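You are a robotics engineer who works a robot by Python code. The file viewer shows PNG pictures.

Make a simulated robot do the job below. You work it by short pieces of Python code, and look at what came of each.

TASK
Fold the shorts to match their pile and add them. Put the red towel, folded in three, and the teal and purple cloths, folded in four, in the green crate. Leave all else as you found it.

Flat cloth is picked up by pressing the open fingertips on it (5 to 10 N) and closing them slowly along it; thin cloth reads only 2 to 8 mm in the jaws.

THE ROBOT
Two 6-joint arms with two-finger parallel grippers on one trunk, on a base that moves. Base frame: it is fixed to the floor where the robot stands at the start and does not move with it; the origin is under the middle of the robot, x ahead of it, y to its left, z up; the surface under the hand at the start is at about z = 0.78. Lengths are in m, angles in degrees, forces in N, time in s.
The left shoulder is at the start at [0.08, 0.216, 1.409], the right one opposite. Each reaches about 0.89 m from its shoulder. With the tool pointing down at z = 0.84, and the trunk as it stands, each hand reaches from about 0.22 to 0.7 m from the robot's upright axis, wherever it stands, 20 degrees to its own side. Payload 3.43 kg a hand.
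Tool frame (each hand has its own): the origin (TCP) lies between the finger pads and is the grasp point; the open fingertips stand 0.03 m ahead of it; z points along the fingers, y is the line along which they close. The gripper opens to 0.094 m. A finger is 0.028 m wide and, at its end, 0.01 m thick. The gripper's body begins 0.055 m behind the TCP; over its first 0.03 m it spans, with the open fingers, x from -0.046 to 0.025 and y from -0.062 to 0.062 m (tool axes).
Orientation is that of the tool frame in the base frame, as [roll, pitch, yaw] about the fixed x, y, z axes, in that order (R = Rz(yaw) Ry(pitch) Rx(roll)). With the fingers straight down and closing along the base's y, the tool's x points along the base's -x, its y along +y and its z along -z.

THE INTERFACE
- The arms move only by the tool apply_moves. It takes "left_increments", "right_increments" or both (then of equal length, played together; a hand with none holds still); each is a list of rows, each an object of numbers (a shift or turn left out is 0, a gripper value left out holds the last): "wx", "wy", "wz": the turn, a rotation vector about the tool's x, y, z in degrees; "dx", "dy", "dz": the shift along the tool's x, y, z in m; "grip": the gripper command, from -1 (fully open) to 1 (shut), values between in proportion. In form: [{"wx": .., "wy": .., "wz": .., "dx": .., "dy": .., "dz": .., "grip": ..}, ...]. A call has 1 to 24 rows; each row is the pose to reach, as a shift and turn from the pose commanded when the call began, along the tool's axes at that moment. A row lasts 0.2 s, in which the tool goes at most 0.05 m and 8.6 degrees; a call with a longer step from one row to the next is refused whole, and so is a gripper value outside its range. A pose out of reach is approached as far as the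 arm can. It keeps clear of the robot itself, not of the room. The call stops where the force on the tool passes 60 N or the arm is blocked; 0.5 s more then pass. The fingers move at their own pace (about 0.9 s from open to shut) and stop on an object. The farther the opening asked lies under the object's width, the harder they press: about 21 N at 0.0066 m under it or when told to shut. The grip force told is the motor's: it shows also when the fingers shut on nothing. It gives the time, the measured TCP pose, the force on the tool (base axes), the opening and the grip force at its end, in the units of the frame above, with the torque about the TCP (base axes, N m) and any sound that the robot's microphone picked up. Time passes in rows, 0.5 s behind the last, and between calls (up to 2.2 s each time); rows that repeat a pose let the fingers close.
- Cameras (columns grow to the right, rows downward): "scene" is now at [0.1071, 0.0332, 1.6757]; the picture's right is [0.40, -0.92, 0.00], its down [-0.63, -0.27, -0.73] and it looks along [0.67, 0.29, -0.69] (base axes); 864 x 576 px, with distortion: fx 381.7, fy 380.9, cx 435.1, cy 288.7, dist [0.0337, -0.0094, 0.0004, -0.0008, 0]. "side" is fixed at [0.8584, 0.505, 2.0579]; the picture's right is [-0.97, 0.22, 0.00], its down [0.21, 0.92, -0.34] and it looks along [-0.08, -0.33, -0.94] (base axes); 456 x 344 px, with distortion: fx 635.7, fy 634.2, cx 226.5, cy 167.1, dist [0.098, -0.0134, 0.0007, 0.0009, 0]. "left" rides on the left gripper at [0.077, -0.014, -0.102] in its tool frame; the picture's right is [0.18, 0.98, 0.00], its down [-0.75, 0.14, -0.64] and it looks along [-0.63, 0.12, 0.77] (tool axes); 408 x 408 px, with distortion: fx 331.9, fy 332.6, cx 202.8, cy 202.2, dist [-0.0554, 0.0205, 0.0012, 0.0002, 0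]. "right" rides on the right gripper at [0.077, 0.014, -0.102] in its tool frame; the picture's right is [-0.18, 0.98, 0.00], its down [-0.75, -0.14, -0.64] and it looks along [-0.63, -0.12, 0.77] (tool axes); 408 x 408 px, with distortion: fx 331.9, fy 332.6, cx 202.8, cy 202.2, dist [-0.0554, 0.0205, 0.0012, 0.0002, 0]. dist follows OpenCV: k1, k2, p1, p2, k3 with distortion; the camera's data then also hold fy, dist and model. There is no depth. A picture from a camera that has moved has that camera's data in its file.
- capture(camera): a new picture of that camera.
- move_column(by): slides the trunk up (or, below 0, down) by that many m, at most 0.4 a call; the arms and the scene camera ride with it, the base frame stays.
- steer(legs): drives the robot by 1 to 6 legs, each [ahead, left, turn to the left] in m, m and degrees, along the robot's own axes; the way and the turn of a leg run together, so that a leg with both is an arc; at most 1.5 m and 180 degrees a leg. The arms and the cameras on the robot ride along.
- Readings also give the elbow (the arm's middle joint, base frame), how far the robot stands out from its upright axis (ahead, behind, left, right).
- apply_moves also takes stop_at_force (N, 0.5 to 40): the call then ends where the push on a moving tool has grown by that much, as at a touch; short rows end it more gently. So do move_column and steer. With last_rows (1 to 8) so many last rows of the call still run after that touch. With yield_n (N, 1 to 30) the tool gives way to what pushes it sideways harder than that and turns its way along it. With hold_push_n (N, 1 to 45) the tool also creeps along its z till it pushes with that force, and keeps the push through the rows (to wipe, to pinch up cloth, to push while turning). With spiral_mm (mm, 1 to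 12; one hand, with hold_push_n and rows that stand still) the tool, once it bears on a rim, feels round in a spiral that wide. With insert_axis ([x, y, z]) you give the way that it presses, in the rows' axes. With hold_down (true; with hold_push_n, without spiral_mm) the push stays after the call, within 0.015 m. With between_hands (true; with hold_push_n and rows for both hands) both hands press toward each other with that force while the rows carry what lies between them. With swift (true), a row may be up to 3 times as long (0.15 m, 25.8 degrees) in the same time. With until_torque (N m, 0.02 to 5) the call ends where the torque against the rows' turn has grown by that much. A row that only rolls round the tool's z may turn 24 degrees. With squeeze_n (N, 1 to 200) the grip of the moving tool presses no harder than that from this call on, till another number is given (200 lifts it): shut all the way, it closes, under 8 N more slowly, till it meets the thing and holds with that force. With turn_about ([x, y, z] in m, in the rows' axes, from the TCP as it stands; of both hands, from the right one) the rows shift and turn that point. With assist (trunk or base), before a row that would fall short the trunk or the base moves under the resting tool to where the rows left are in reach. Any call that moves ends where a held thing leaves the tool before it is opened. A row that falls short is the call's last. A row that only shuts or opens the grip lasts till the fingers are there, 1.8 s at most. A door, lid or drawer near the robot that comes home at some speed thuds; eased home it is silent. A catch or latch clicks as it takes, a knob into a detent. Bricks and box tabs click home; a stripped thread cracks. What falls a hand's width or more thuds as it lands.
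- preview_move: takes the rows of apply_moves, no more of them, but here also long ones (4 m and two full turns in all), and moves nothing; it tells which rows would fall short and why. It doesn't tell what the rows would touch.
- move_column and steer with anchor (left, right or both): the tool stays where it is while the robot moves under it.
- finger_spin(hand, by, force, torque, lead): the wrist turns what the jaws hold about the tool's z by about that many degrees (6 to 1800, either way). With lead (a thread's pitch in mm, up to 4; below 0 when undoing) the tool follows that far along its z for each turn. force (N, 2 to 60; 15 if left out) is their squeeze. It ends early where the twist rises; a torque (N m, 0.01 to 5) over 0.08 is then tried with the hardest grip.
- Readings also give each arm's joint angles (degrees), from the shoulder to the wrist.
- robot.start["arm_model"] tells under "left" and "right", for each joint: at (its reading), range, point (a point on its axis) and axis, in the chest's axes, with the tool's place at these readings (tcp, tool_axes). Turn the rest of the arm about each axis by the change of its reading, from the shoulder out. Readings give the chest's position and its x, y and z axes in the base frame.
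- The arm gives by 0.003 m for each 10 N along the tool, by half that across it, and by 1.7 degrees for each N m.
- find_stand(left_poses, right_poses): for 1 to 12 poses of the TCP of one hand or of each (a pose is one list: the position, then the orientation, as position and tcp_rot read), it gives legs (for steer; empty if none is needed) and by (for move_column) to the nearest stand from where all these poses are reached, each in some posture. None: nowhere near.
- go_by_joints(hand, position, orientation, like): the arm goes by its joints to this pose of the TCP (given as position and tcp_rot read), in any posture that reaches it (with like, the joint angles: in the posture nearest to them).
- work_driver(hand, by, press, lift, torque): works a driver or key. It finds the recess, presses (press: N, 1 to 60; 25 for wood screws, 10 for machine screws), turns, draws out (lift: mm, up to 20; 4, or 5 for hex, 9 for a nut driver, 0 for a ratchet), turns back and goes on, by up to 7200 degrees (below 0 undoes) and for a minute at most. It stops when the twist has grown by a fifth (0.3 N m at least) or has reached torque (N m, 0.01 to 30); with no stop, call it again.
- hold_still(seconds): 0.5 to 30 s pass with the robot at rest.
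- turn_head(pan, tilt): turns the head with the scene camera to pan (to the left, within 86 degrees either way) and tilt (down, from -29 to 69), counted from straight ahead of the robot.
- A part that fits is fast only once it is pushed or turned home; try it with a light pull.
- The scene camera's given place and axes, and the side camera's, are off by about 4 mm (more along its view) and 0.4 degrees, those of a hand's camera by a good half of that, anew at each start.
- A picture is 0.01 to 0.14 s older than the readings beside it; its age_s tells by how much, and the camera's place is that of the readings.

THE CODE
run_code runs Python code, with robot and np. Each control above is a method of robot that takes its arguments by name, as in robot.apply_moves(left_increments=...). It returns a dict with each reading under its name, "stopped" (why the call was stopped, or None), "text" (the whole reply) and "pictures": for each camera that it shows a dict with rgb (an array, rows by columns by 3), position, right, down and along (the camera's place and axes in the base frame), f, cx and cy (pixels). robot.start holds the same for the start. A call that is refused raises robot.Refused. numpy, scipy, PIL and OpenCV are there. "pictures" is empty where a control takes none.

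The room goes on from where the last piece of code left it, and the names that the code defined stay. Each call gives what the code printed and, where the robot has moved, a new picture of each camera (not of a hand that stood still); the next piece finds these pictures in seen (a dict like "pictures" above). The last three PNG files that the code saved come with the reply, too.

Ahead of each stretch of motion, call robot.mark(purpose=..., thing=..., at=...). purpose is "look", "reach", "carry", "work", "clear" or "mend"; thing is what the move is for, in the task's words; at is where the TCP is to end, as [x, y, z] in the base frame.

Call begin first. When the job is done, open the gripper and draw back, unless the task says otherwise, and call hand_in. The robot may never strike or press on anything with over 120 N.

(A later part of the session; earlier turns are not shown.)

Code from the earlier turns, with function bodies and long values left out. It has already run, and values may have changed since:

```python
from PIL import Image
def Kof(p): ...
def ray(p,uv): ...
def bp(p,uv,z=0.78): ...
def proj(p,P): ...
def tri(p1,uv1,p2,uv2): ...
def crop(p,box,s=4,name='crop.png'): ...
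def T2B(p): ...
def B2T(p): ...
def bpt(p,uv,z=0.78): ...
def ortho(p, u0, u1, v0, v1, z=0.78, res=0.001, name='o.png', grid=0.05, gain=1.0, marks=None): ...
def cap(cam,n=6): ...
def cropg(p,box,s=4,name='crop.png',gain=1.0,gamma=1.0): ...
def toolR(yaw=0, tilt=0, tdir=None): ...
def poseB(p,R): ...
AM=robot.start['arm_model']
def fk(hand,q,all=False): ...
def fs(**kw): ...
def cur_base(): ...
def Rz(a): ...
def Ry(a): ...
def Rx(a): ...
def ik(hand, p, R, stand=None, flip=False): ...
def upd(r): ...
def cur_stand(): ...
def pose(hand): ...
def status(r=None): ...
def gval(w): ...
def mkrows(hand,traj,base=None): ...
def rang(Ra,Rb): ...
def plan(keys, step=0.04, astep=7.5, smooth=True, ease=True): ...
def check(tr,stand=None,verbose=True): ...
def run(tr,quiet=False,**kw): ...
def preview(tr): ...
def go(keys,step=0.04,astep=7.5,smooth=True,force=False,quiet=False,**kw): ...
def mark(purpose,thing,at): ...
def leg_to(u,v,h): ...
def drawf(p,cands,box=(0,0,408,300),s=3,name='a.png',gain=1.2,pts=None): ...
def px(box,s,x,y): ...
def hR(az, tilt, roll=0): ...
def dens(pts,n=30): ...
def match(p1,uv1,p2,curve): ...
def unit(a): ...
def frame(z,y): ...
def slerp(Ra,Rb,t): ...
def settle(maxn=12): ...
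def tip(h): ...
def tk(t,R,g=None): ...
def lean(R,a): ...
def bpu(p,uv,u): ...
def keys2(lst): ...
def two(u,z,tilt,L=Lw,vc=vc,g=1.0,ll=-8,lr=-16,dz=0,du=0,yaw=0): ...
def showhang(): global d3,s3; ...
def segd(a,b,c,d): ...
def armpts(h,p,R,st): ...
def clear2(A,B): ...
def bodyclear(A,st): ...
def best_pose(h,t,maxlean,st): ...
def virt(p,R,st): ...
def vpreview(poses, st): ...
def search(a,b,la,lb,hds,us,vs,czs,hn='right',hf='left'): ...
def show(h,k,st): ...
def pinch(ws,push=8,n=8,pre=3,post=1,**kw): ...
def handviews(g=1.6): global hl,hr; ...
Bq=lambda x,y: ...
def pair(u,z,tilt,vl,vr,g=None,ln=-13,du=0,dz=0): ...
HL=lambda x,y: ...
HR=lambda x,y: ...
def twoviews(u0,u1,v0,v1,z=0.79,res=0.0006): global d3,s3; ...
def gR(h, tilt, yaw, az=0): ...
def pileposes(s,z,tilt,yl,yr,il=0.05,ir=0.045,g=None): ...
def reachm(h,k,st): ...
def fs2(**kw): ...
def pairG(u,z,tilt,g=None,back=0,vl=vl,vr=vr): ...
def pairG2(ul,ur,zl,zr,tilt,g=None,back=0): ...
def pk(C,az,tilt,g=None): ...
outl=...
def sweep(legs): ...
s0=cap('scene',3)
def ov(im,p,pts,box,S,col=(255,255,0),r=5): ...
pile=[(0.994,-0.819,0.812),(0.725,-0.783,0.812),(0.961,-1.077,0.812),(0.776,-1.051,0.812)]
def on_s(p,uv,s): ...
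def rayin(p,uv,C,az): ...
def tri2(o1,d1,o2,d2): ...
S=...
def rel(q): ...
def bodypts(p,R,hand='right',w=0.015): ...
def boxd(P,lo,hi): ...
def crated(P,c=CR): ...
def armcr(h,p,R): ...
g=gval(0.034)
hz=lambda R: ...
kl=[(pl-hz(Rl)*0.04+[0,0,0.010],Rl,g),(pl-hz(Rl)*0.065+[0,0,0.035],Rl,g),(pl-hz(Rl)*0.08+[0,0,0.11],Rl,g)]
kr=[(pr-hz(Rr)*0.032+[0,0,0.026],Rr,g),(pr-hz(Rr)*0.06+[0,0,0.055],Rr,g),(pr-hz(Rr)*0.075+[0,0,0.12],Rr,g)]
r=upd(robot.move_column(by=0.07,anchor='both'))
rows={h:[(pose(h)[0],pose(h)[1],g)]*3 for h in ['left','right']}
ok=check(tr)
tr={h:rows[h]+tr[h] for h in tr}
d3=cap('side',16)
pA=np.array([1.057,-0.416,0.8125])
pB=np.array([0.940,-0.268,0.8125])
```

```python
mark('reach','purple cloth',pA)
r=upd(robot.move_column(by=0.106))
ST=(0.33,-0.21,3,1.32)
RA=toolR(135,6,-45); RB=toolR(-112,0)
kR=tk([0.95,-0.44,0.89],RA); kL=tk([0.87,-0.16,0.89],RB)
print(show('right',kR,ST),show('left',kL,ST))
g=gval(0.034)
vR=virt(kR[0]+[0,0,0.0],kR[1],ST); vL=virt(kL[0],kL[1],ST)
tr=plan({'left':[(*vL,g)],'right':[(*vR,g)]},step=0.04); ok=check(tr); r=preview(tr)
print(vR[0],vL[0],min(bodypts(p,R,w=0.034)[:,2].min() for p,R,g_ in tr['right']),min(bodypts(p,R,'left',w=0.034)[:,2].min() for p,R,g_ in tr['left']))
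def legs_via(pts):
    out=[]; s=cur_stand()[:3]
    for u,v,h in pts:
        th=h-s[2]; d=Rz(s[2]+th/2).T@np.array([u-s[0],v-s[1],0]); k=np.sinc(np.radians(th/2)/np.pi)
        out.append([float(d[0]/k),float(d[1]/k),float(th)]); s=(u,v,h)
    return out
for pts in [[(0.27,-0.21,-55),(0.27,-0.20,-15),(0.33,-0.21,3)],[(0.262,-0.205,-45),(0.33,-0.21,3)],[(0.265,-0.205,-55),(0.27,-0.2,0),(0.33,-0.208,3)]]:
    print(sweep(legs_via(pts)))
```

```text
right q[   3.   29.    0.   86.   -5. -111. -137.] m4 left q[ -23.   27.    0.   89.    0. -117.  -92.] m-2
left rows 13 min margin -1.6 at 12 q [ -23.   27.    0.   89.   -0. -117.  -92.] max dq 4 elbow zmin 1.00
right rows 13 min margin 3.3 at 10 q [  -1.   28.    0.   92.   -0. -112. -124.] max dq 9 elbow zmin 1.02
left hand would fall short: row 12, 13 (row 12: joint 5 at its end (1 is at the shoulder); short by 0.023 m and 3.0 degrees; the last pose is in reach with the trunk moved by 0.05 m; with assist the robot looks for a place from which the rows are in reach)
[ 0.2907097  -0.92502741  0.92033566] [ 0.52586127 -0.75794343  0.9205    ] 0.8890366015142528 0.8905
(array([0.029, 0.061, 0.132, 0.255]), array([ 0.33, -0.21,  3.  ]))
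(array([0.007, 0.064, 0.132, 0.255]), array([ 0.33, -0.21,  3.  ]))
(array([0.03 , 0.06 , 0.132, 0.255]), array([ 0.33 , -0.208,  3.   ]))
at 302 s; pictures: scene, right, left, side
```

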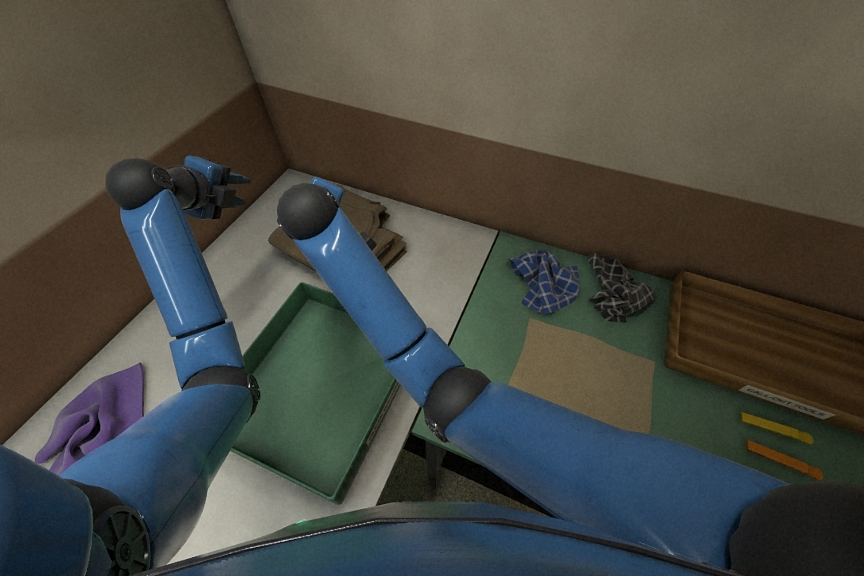

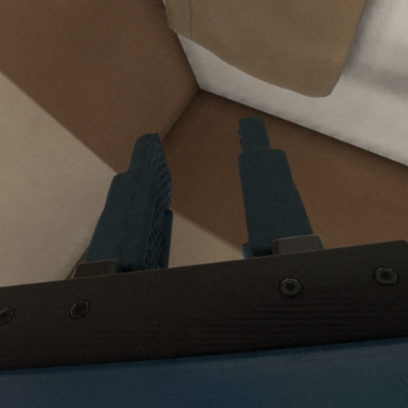

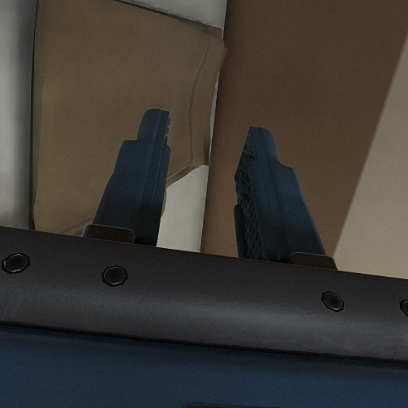

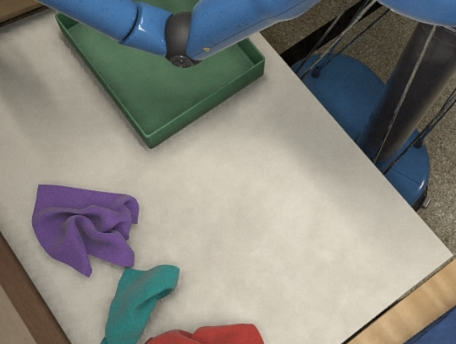

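```python
kR=tk([0.96,-0.44,0.905],lean(RA,0) if False else toolR(135,16,-10)); kL=tk([0.89,-0.16,0.905],toolR(-112,16,-20))
print(show('right',kR,ST),show('left',kL,ST))
vR=virt(kR[0],kR[1],ST); vL=virt(kL[0],kL[1],ST)
tr=plan({'left':[(*vL,g)],'right':[(*vR,g)]},step=0.04); ok=check(tr); r=preview(tr)
legs=legs_via([(0.255,-0.19,-62),(0.225,-0.195,-8),(0.33,-0.21,3)]); print(np.round(legs,3),sweep(legs))
if ok and 'short' not in r['text']:
    run(tr,quiet=True)
    sp=cap('scene',8); cropg(sp,(240,150,440,310),6,'a.png',gain=2.6)
    r=upd(robot.steer(legs=legs)); status(r)
```

```text
right q[   4.   24.    0.   96.   -3. -104. -137.] m11 left q[ -22.   21.    0.  101.    0. -106.  -93.] m9
left rows 13 min margin 9.4 at 12 q [ -22.   21.    0.  101.    0. -106.  -93.] max dq 4 elbow zmin 0.99
right rows 13 min margin 10.0 at 10 q [  -1.   24.    0.  100.   -0. -105. -124.] max dq 9 elbow zmin 1.00
every row is in reach
[[-8.700e-02 -4.000e-03  5.248e+00]
 [-2.300e-02 -2.200e-02  5.400e+01]
 [ 1.060e-01 -1.000e-02  1.100e+01]] (array([0.043, 0.055, 0.132, 0.255]), array([ 0.33, -0.21,  3.  ]))
left [ 0.8795 -0.1505  0.9355] z-axis [ 0.26 -0.09 -0.96] y [ 0.9  -0.35  0.28] open 0.0338 gf 0.2 F [-0.9 -1.4 -1.9] q [-22.0, 21.2, 0.0, 100.5, 0.0, -105.8, -92.8]
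right [ 0.9519 -0.4317  0.9376] z-axis [ 0.27 -0.05 -0.96] y [-0.68 -0.72 -0.15] open 0.0344 gf 0.0 F [ 2.7 -0.5  0.8] q [3.9, 24.2, 0.0, 96.1, -2.9, -104.6, -137.0]
stand [ 0.327 -0.209  3.588  1.32 ] t 310.4 stopped None
EXTRA ['stops so far: 1']
at 310 s; pictures: scene, right, left, side, a.png
```

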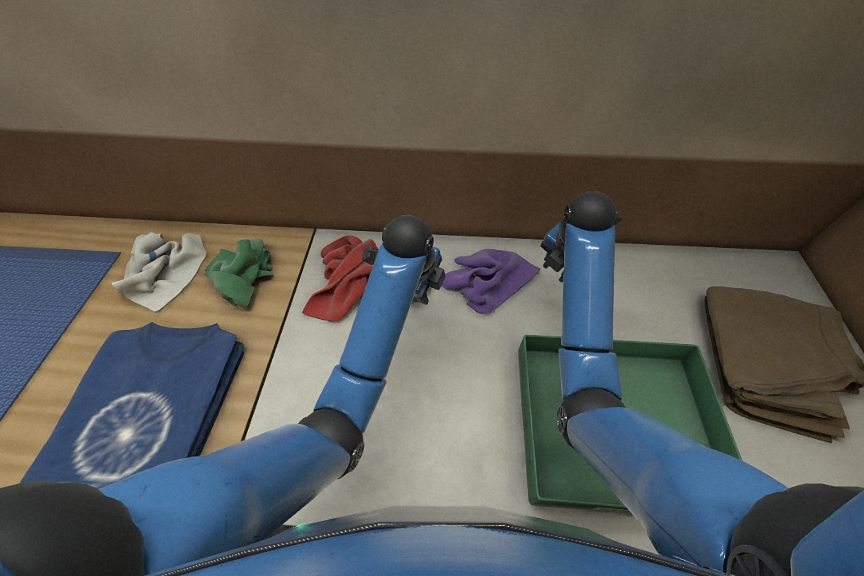

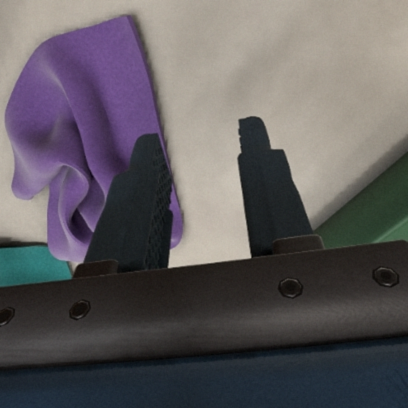

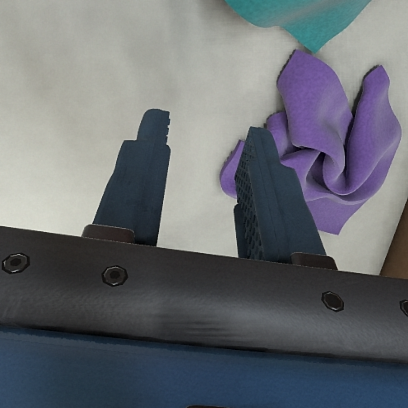

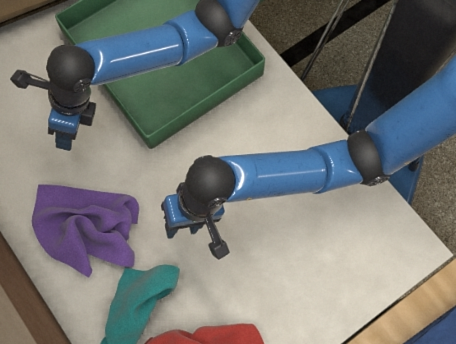

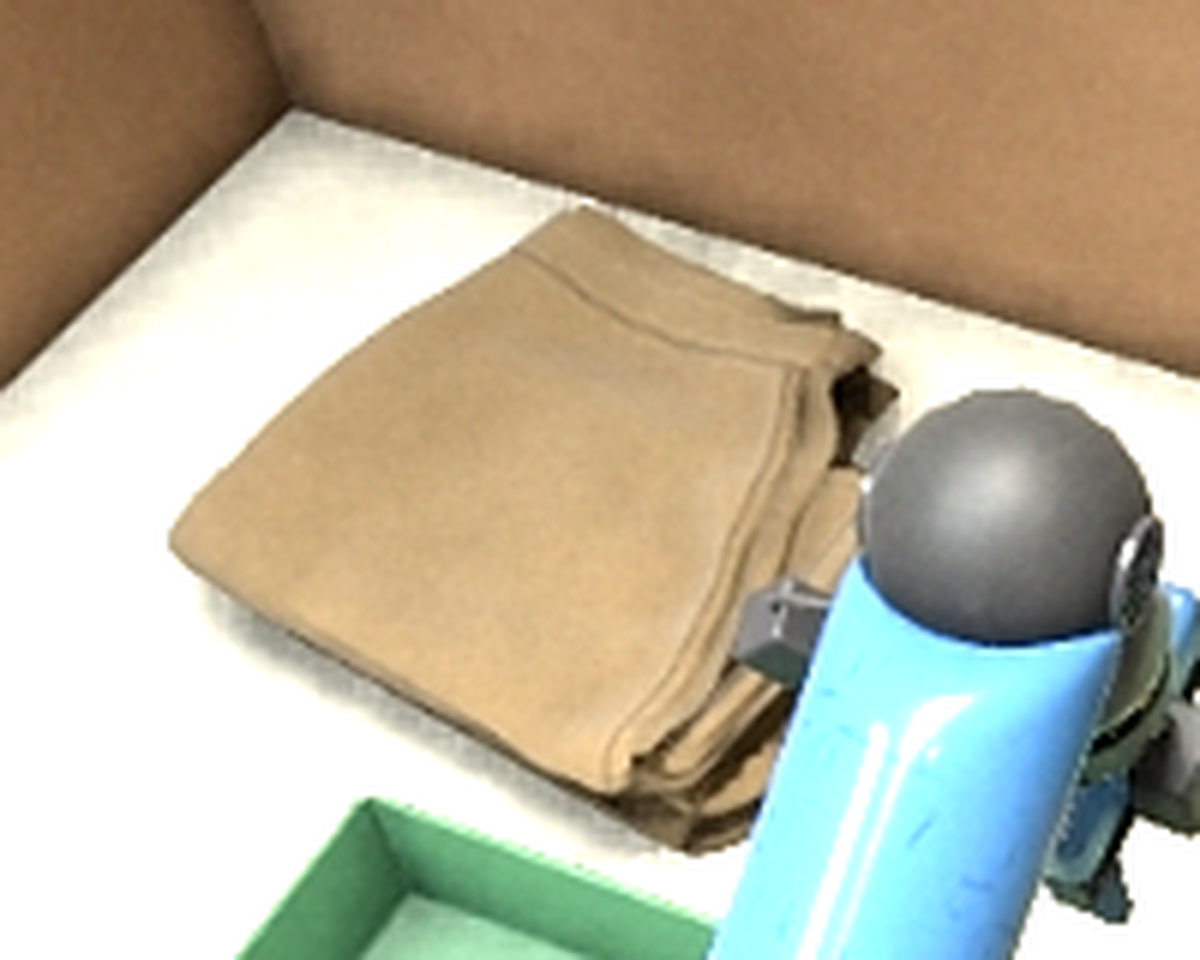

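```python
s3=cap('scene',14); d3=cap('side',8)
cropg(s3,(690,270,864,455),5.5,'a.png',gain=1.9)
cropg(s3,(430,235,550,325),10,'b.png',gain=1.5)
cropg(s3,(290,225,390,330),10,'c.png',gain=1.5)
```

```text
at 310 s; pictures: a.png, b.png, c.png
```

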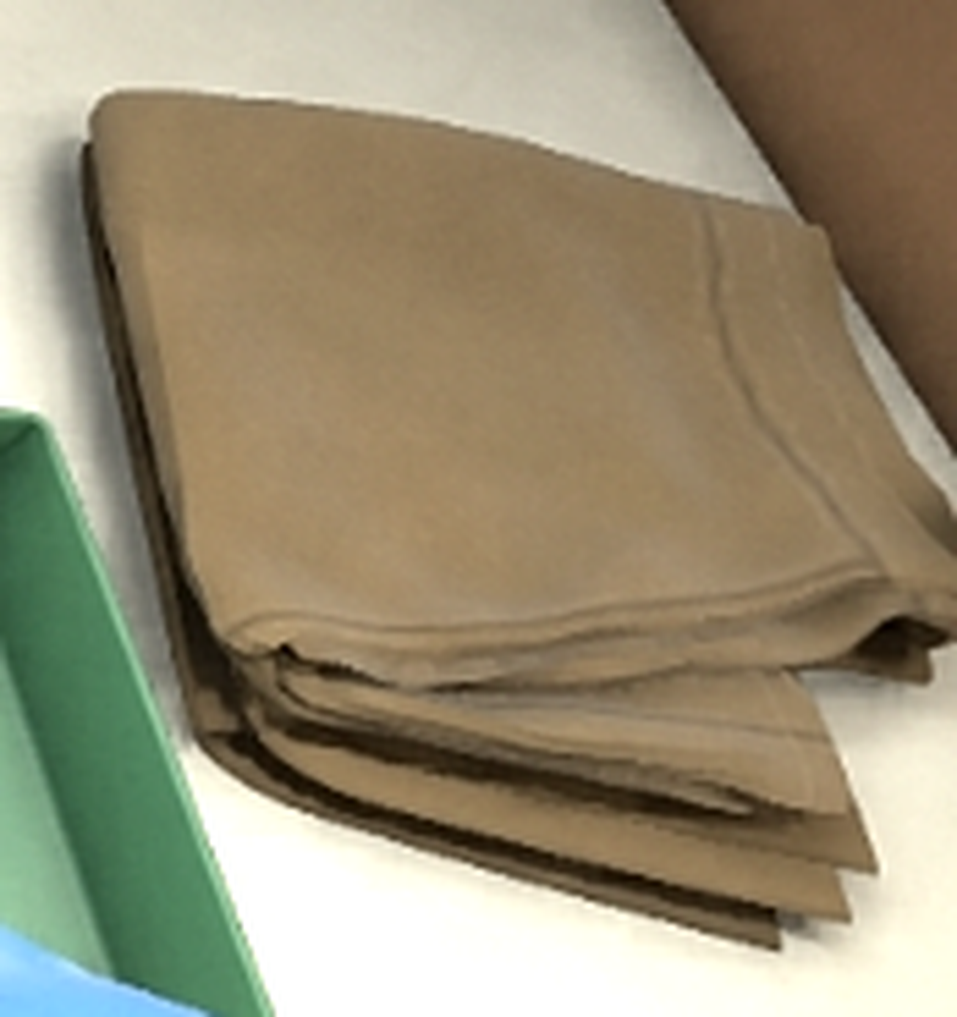

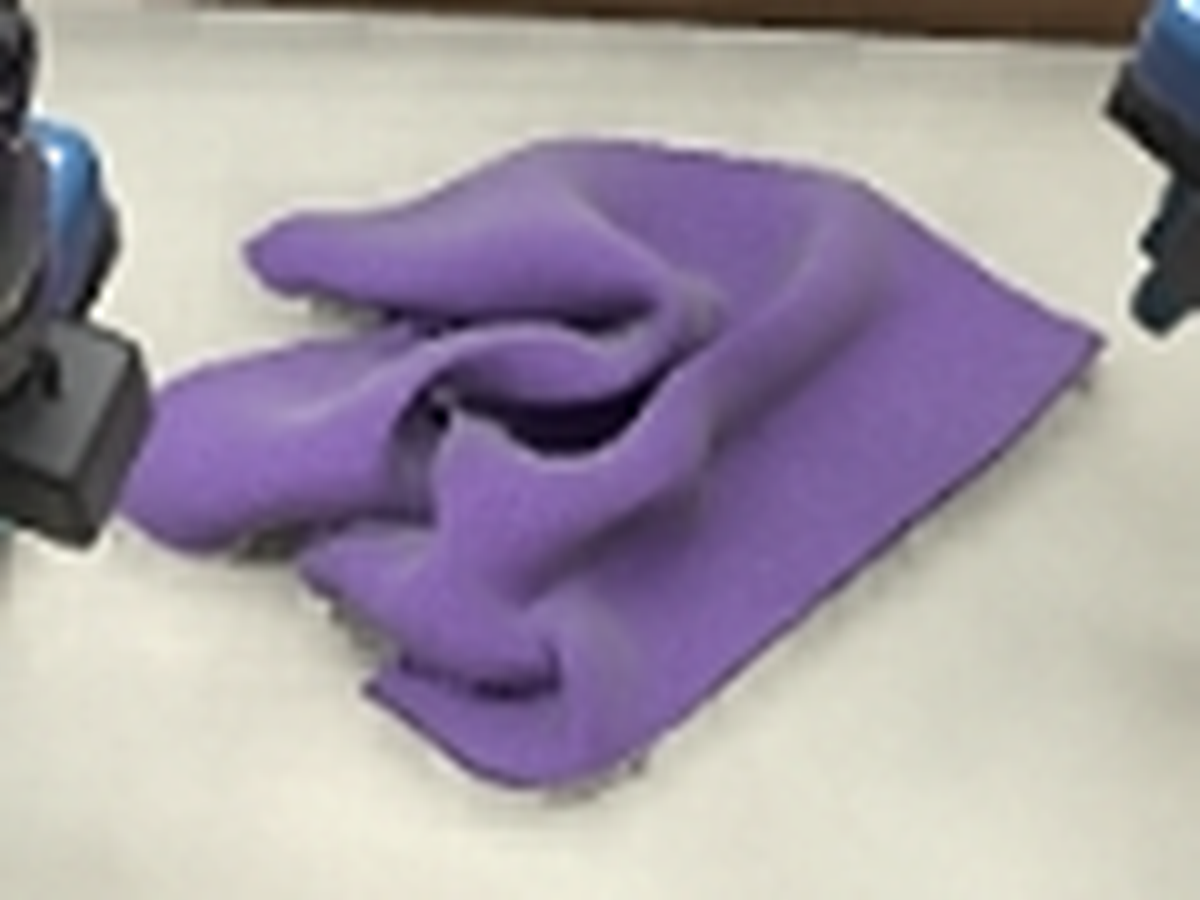

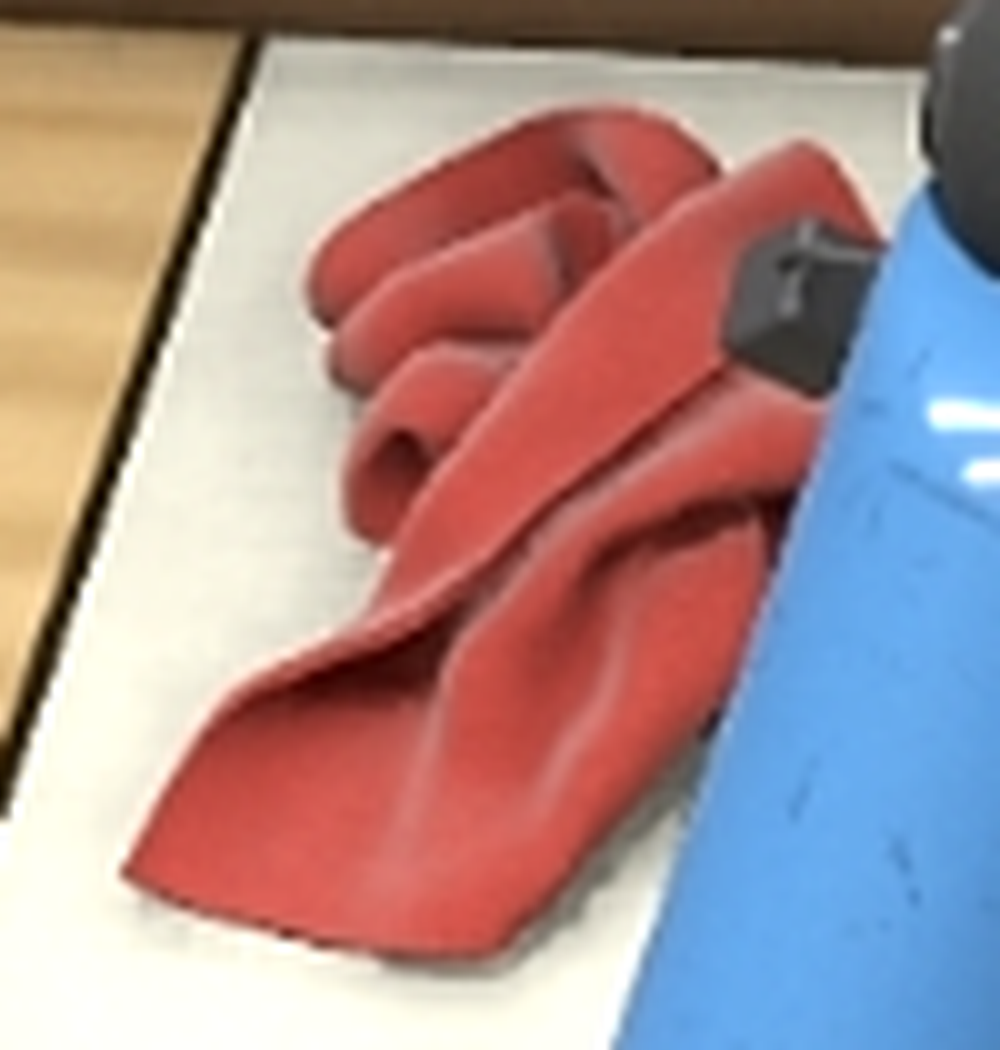

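```python
bxx=(430,235,550,325)
for nm,(xs,xd) in {'A':((1105,340),(92,73)),'B':((362,688),(588,268)),'bend':((520,790),(596,185))}.items():
    P,e=tri(s3,px(bxx,10,*xs),d3,px((20,170,280,344),5,*xd)); print(nm,B2T(P).round(4),round(e,4))
tA=np.array([1.057,-0.416,0.7825]); tB=np.array([0.938,-0.2675,0.7825])
RA=toolR(135,0); RB=toolR(-127,0)
st=list(cur_stand()); st[3]=1.24
print(show('right',tk(tA,RA),st),reachm('right',tk(tA,RA),st)[0],show('left',tk(tB,RB),st))
RA=toolR(135,5,-45)
print(show('right',tk(tA,RA),st),reachm('right',tk(tA,RA),st)[0])
tr=plan({'left':[tk(tB+[0,0,0.135],RB,gval(0.028))],'right':[tk(tA+[0,0,0.135],RA,gval(0.034))]},step=0.035); print(check(tr))
```

```text
A [ 1.0614 -0.4372  0.7861] 0.004
B [ 0.9403 -0.2458  0.7865] 0.0034
bend [ 0.9188 -0.2816  0.7747] 0.0048
right q[   3.   56.    0.   32.   -0.  -88. -135.] m27 0.008711213336894508 left q[ -31.   47.    0.   48.    0.  -96. -100.] m19
right q[   2.   51.    0.   42.   -4.  -89. -133.] m26 0.021825056944539067
left rows 5 min margin 7.1 at 1 q [ -26.   30.    0.   87.   -0. -108.  -95.] max dq 13 elbow zmin 1.01
right rows 5 min margin 10.2 at 0 q [   3.   27.    0.   92.   -3. -105. -137.] max dq 13 elbow zmin 1.02
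True
at 310 s; pictures: none, as the robot has not moved
```

```python
run(tr,quiet=True); r=upd(robot.move_column(by=-0.085)); status(r)
hl=cap('left',4); hr=cap('right',4)
drawf(hl,[(tk(tB,RB)[0],RB,0.028)],box=(60,0,360,270),s=3.5,name='a.png',gain=1.3)
drawf(hr,[(tk(tA,RA)[0],RA,0.034)],box=(60,0,360,270),s=3.5,name='b.png',gain=1.3)
```

```text
left [ 0.94   -0.267   0.8618] z-axis [-0. -0. -1.] y [ 0.8 -0.6  0. ] open 0.0277 gf 0.1 F [ 0.1 -0.1 -1. ] q [-30.7, 48.1, 0.0, 56.7, 0.3, -104.8, -99.8]
right [ 1.0575 -0.4139  0.8625] z-axis [ 0.06 -0.06 -1.  ] y [-0.71 -0.71 -0.  ] open 0.0344 gf 0.0 F [ 2.1 -1.2 -1.3] q [2.0, 50.6, 0.0, 51.8, -3.6, -99.0, -134.2]
stand [ 0.33  -0.209  3.593  1.236] t 313.5 stopped None
EXTRA ['stops so far: 1']
at 313 s; pictures: scene, right, left, side, a.png, b.png
```

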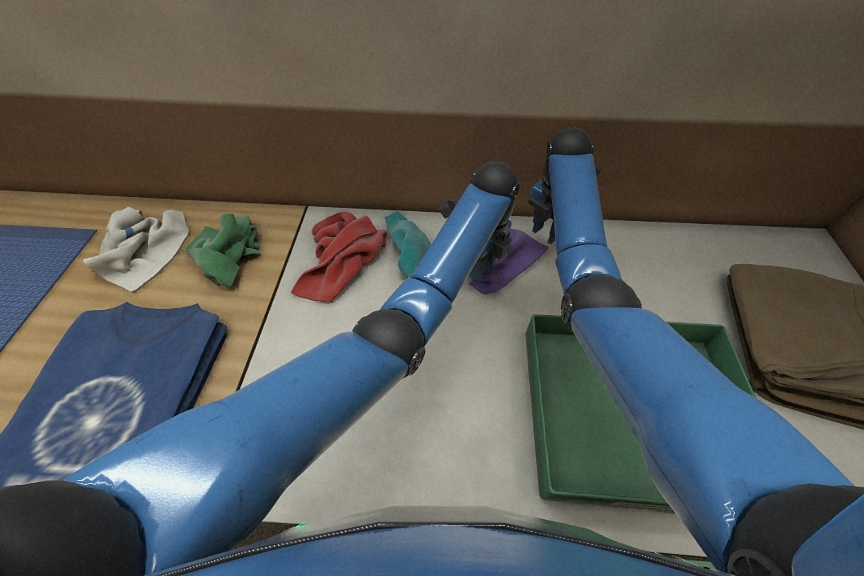

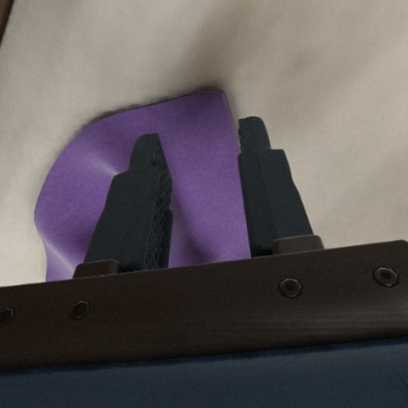

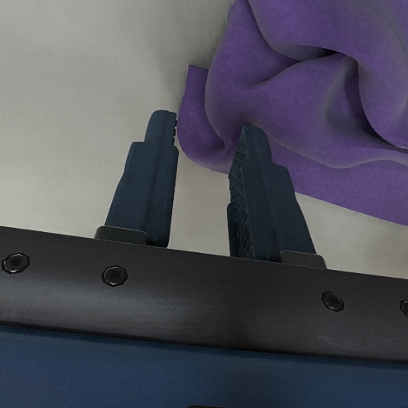

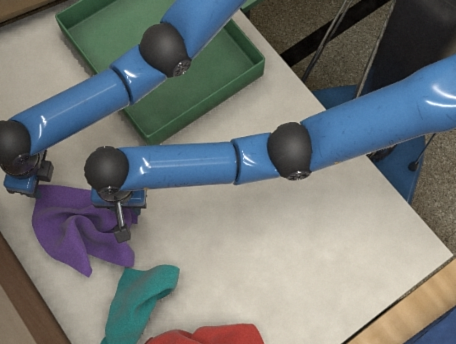

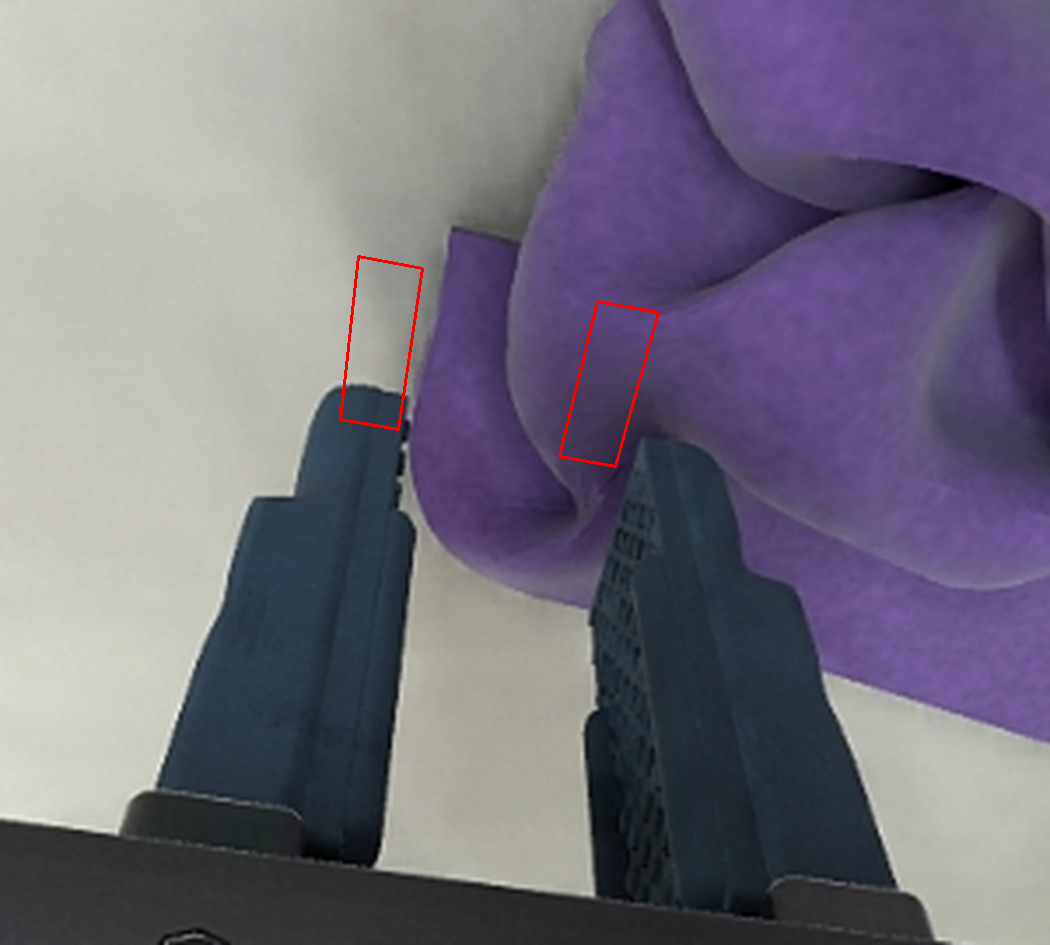

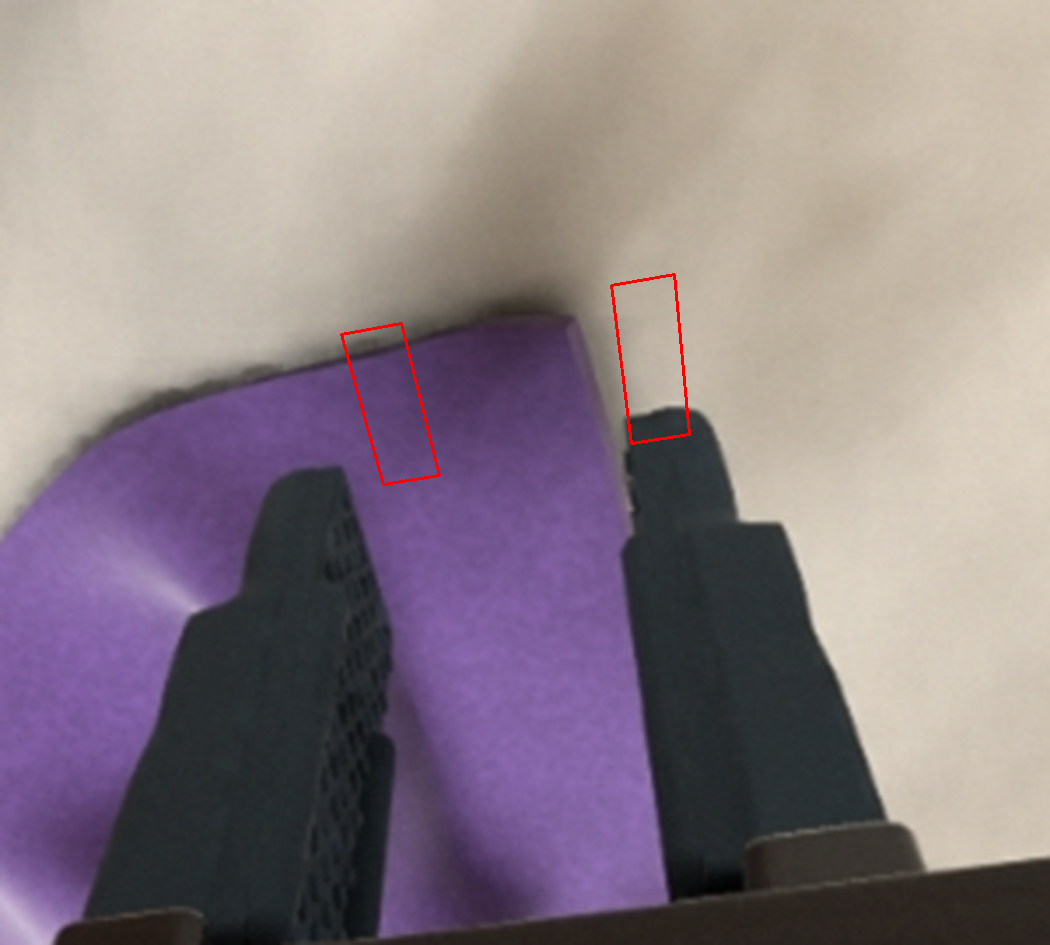

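```python
nB=np.array([0.8,-0.6,0]); eB=np.array([-0.6,-0.8,0]); e1=np.array([-0.7,0.71,0])
tA2=tA+0.006*e1; tB2=tB-0.003*eB
kl=[tk(tB2-0.019*nB+[0,0,0.03],RB),tk(tB2-0.02*nB+[0,0,0.010],RB),tk(tB2-0.010*nB+[0,0,0.008],RB),tk(tB2+0.002*nB+[0,0,0.007],RB)]
kr=[tk(tA2+[0,0,0.035],RA),tk(tA2+[0,0,0.022],RA),tk(tA2+[0,0,0.014],RA),tk(tA2+[0,0,0.007],RA)]
go({'left':kl,'right':kr},step=0.01)
hl=cap('left',4); hr=cap('right',4)
drawf(hl,[(tk(tB2,RB)[0],RB,0.028)],box=(60,0,360,270),s=3.5,name='a.png',gain=1.5)
drawf(hr,[(tk(tA2,RA)[0],RA,0.034)],box=(60,0,360,270),s=3.5,name='b.png',gain=1.5)
```

```text
left [ 0.9413 -0.266   0.8194] z-axis [-0.  0. -1.] y [ 0.8  -0.6  -0.01] open 0.0277 gf 0.1 F [-0.3 -1.6  2.3] q [-30.7, 47.7, 0.0, 49.9, -0.2, -97.8, -99.9]
right [ 1.0505 -0.41    0.8183] z-axis [ 0.06 -0.06 -1.  ] y [-0.71 -0.71 -0.  ] open 0.0344 gf 0.0 F [ 1.2 -2.   0.3] q [1.7, 48.2, 0.0, 48.5, -3.6, -93.3, -133.4]
stand [ 0.33  -0.208  3.598  1.236] t 315.6 stopped None
EXTRA ["left joints allow a turn about the tool's z of: [70.0, -270.0]", "right joints allow a turn about the tool's z of: [300.0, -40.0]", 'stops so far: 1']
at 316 s; pictures: scene, right, left, side, a.png, b.png
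```

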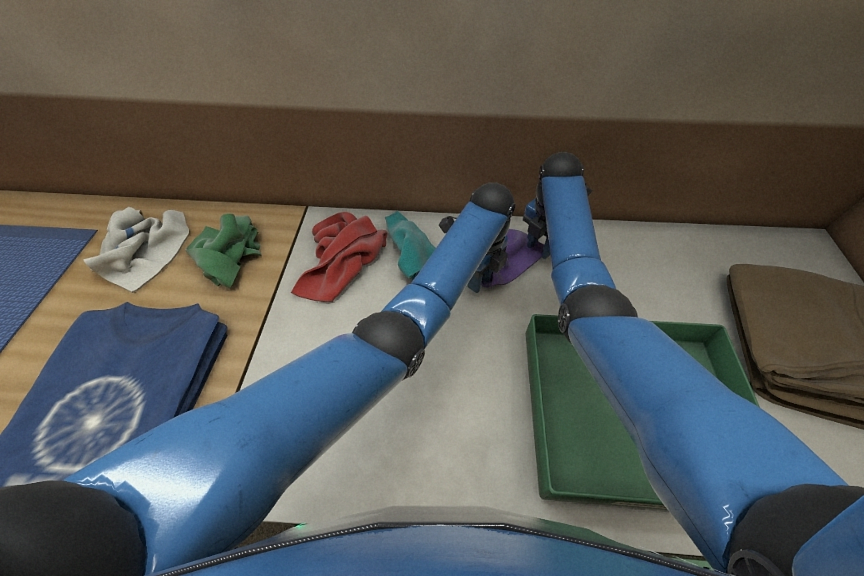

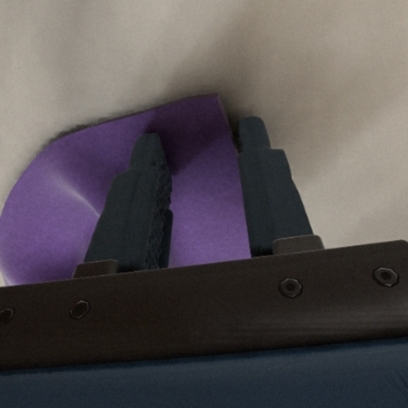

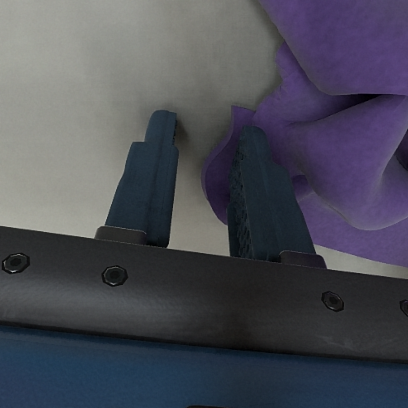

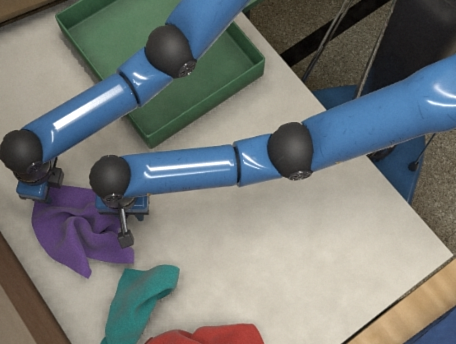

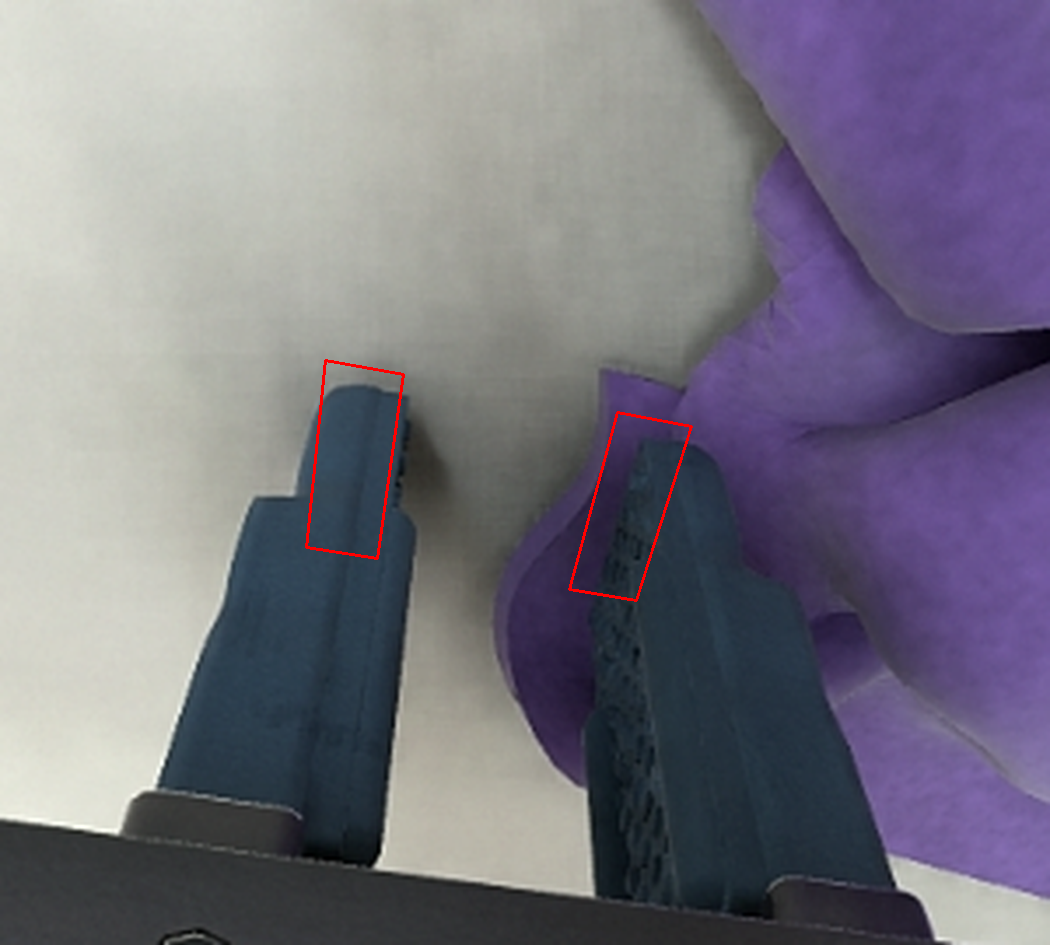

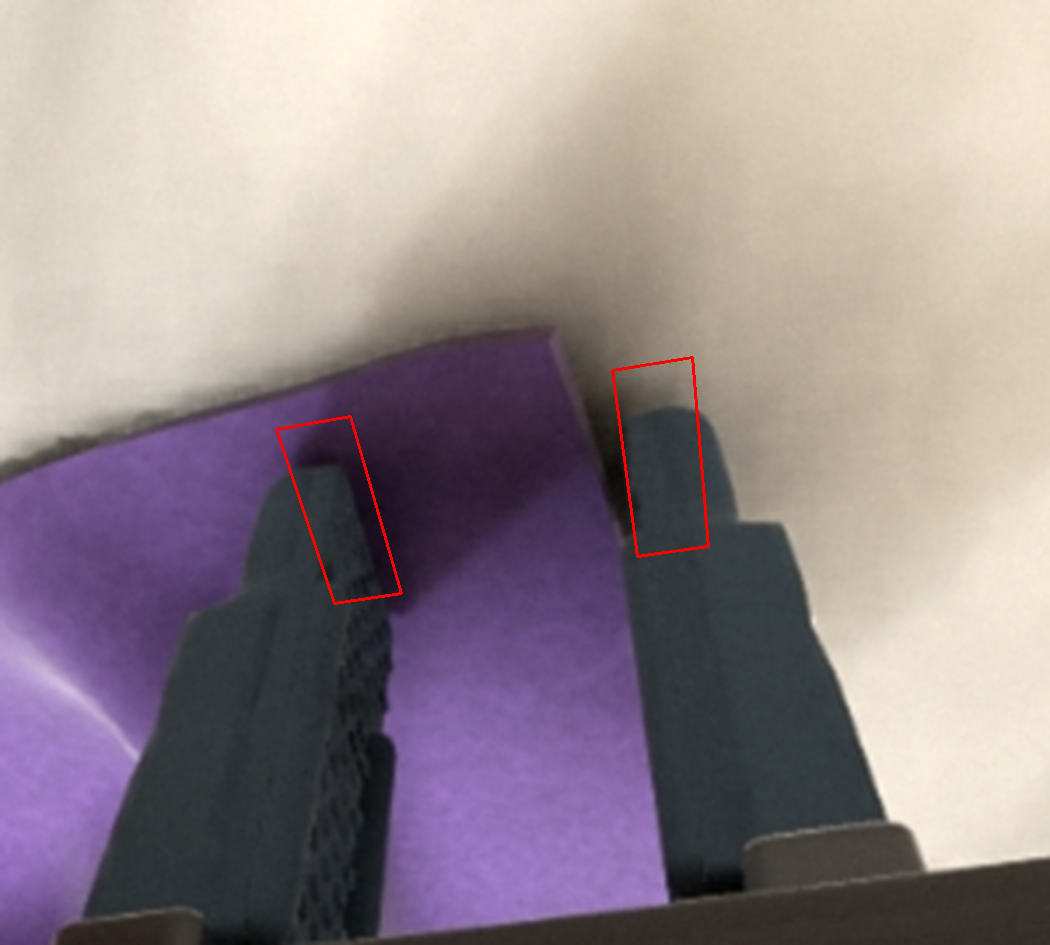

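```python
mark('work','purple cloth: pinch one corner, draw the other out',[0.885,-0.265,0.8125])
pl,Rl=pose('left')
go({'left':[tk(tip('left')*[1,1,0]+[0,0,0.7825]+0.002*nB,RB)],'right':[tk(tA2,RA)]},step=0.005,quiet=True)
g0=gval(0.034); n=8
rr=[dict(grip=g0)]*3+[dict(grip=float(x)) for x in np.linspace(g0,gval(0.014),6)[1:]]+[dict(grip=1.0)]*2
r=upd(robot.apply_moves(right_increments=rr,left_increments=[dict(dx=0.0)]*len(rr),hold_push_n=7)); status(r)
handviews(1.6)
```

```text
left [ 0.9427 -0.2673  0.8171] z-axis [ 0.01 -0.01 -1.  ] y [ 0.8  -0.6   0.01] open 0.0275 gf 0.0 F [-1.7 -0.   6.5] q [-30.7, 47.4, 0.0, 49.8, 0.0, -96.5, -99.9]
right [ 1.0519 -0.4092  0.8144] z-axis [ 0.07 -0.06 -1.  ] y [-0.71 -0.7  -0.  ] open 0.0047 gf 21.1 F [ 0.7 -0.4  6.8] q [1.5, 48.7, 0.0, 46.6, -3.8, -91.8, -132.9]
stand [ 0.329 -0.208  3.601  1.236] t 319.6 stopped None
EXTRA ['left_mean force: [-1.85, -0.41, 7.25]', 'right_mean force: [1.2, -0.66, 6.75]', "left joints allow a turn about the tool's z of: [70.0, -270.0]", "right joints allow a turn about the tool's z of: [300.0, -40.0]", 'stops so far: 1']
at 320 s; pictures: scene, right, side, h.png
```

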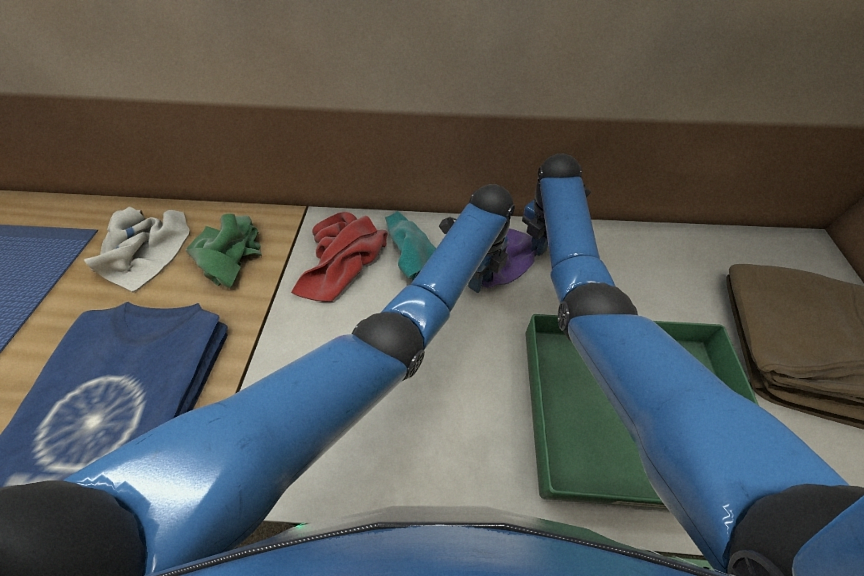

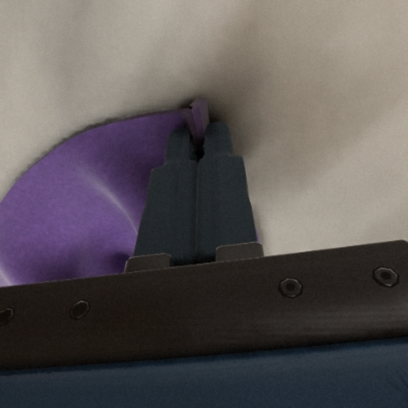

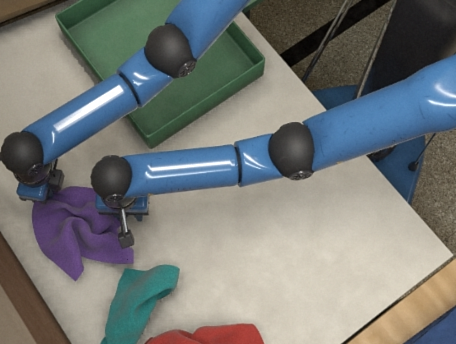

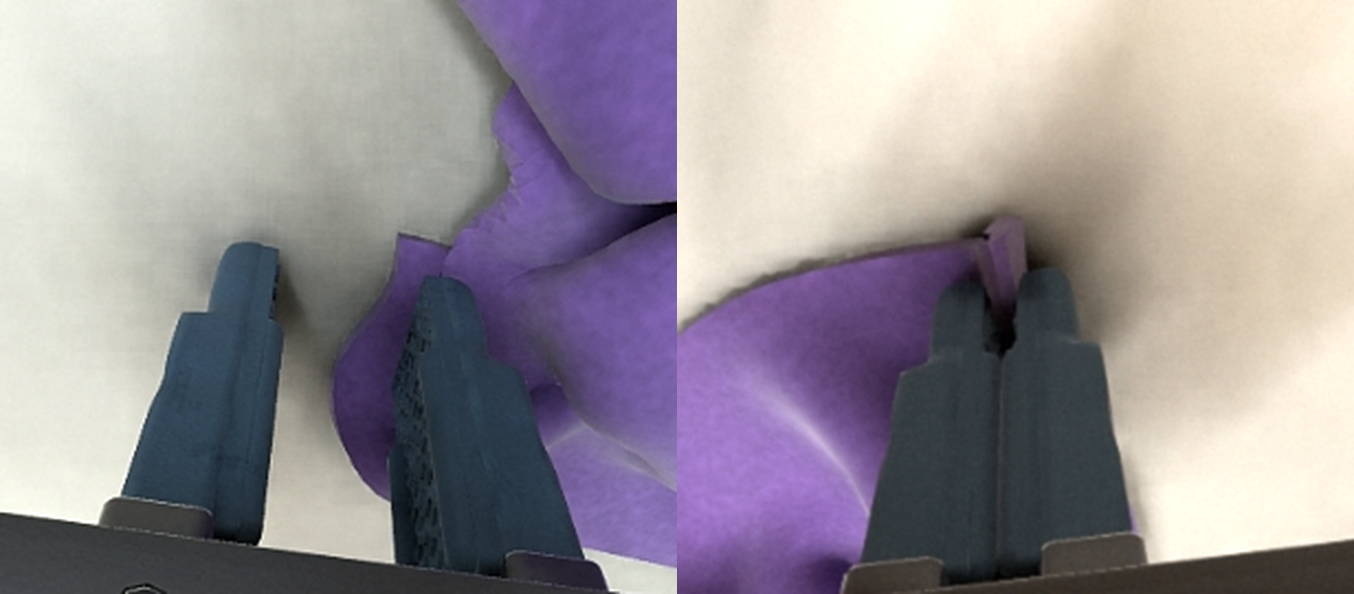

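```python
Q=(0.16,-0.2,0,1.38)
for az in [10,25,40]:
  for tilt in [60,75,85]:
    for roll in [150,165,180]:
        k=tk([0.72,-0.22,1.19],hR(az,tilt,roll)); q,m,el=ik('right',k[0],k[1],Q)
        if m>5: print(az,tilt,roll,q.round(0),round(m),'x',k[1][:,0].round(2),el.round(2))
for az in [-40,-10,20]:
    k=tk([0.72,-0.22,0.95],hR(az,85,0)); print(az,show('left',k,Q))
print(AM['left']['range'])
```

```text
10 60 150 [ -30.   17.    0.  135.  -17.  -93. -141.] 12 x [ 0.51 -0.42  0.75] [ 0.36 -0.35  1.04]
10 60 165 [ -30.   17.    0.  135.  -17.  -93. -156.] 12 x [ 0.52 -0.17  0.84] [ 0.36 -0.35  1.04]
10 75 150 [ -31.    6.    0.  136.  -22.  -69. -136.] 11 x [ 0.31 -0.45  0.84] [ 0.3  -0.38  1.02]
10 75 165 [ -31.    6.    0.  136.  -22.  -69. -151.] 11 x [ 0.29 -0.21  0.93] [ 0.3  -0.38  1.02]
10 75 180 [ -31.    6.    0.  136.  -22.  -69. -166.] 6 x [0.25 0.04 0.97] [ 0.3  -0.38  1.02]
10 85 150 [ -32.    0.    0.  134.  -28.  -52. -130.] 13 x [ 0.16 -0.48  0.86] [ 0.27 -0.4   1.02]
10 85 165 [ -32.    0.    0.  134.  -28.  -52. -145.] 13 x [ 0.13 -0.24  0.96] [ 0.27 -0.4   1.02]
10 85 180 [ -32.    0.    0.  134.  -28.  -52. -160.] 12 x [0.09 0.02 1.  ] [ 0.27 -0.4   1.02]
25 60 150 [ -20.   16.    0.  137.    4.  -93. -152.] 10 x [ 0.6  -0.27  0.75] [ 0.37 -0.37  1.04]
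25 75 150 [ -20.    5.    0.  137.    5.  -67. -153.] 10 x [ 0.41 -0.36  0.84] [ 0.3  -0.39  1.02]
25 85 150 [ -20.   -1.    0.  135.    7.  -49. -155.] 12 x [ 0.28 -0.42  0.86] [ 0.27 -0.41  1.02]
40 60 150 [ -11.   18.    0.  134.   25.  -94. -163.] 9 x [ 0.65 -0.1   0.75] [ 0.38 -0.39  1.05]
40 60 180 [-11.  18.   0. 134.  25. -94. 167.] 5 x [0.38 0.32 0.87] [ 0.38 -0.39  1.05]
40 75 180 [ -9.   7.   0. 134.  31. -72. 160.] 12 x [0.2  0.17 0.97] [ 0.32 -0.4   1.03]
40 85 180 [ -9.   2.   0. 132.  39. -56. 153.] 15 x [0.07 0.06 1.  ] [ 0.29 -0.41  1.02]
-40 left q[-16.  -7.   0.  95.  81. -24. -83.] m52
-10 left q[-38.  -6.   0.  94. -82. -28.  84.] m53
20 left q[-50.   9.   0.  77. -86. -70.  92.] m45
[[-107.0, 107.0], [-66.0, 124.0], [0.0, 0.0], [2.0, 147.0], [-164.0, 164.0], [-115.0, 115.0], [-172.0, 172.0]]
at 320 s; pictures: none, as the robot has not moved
```

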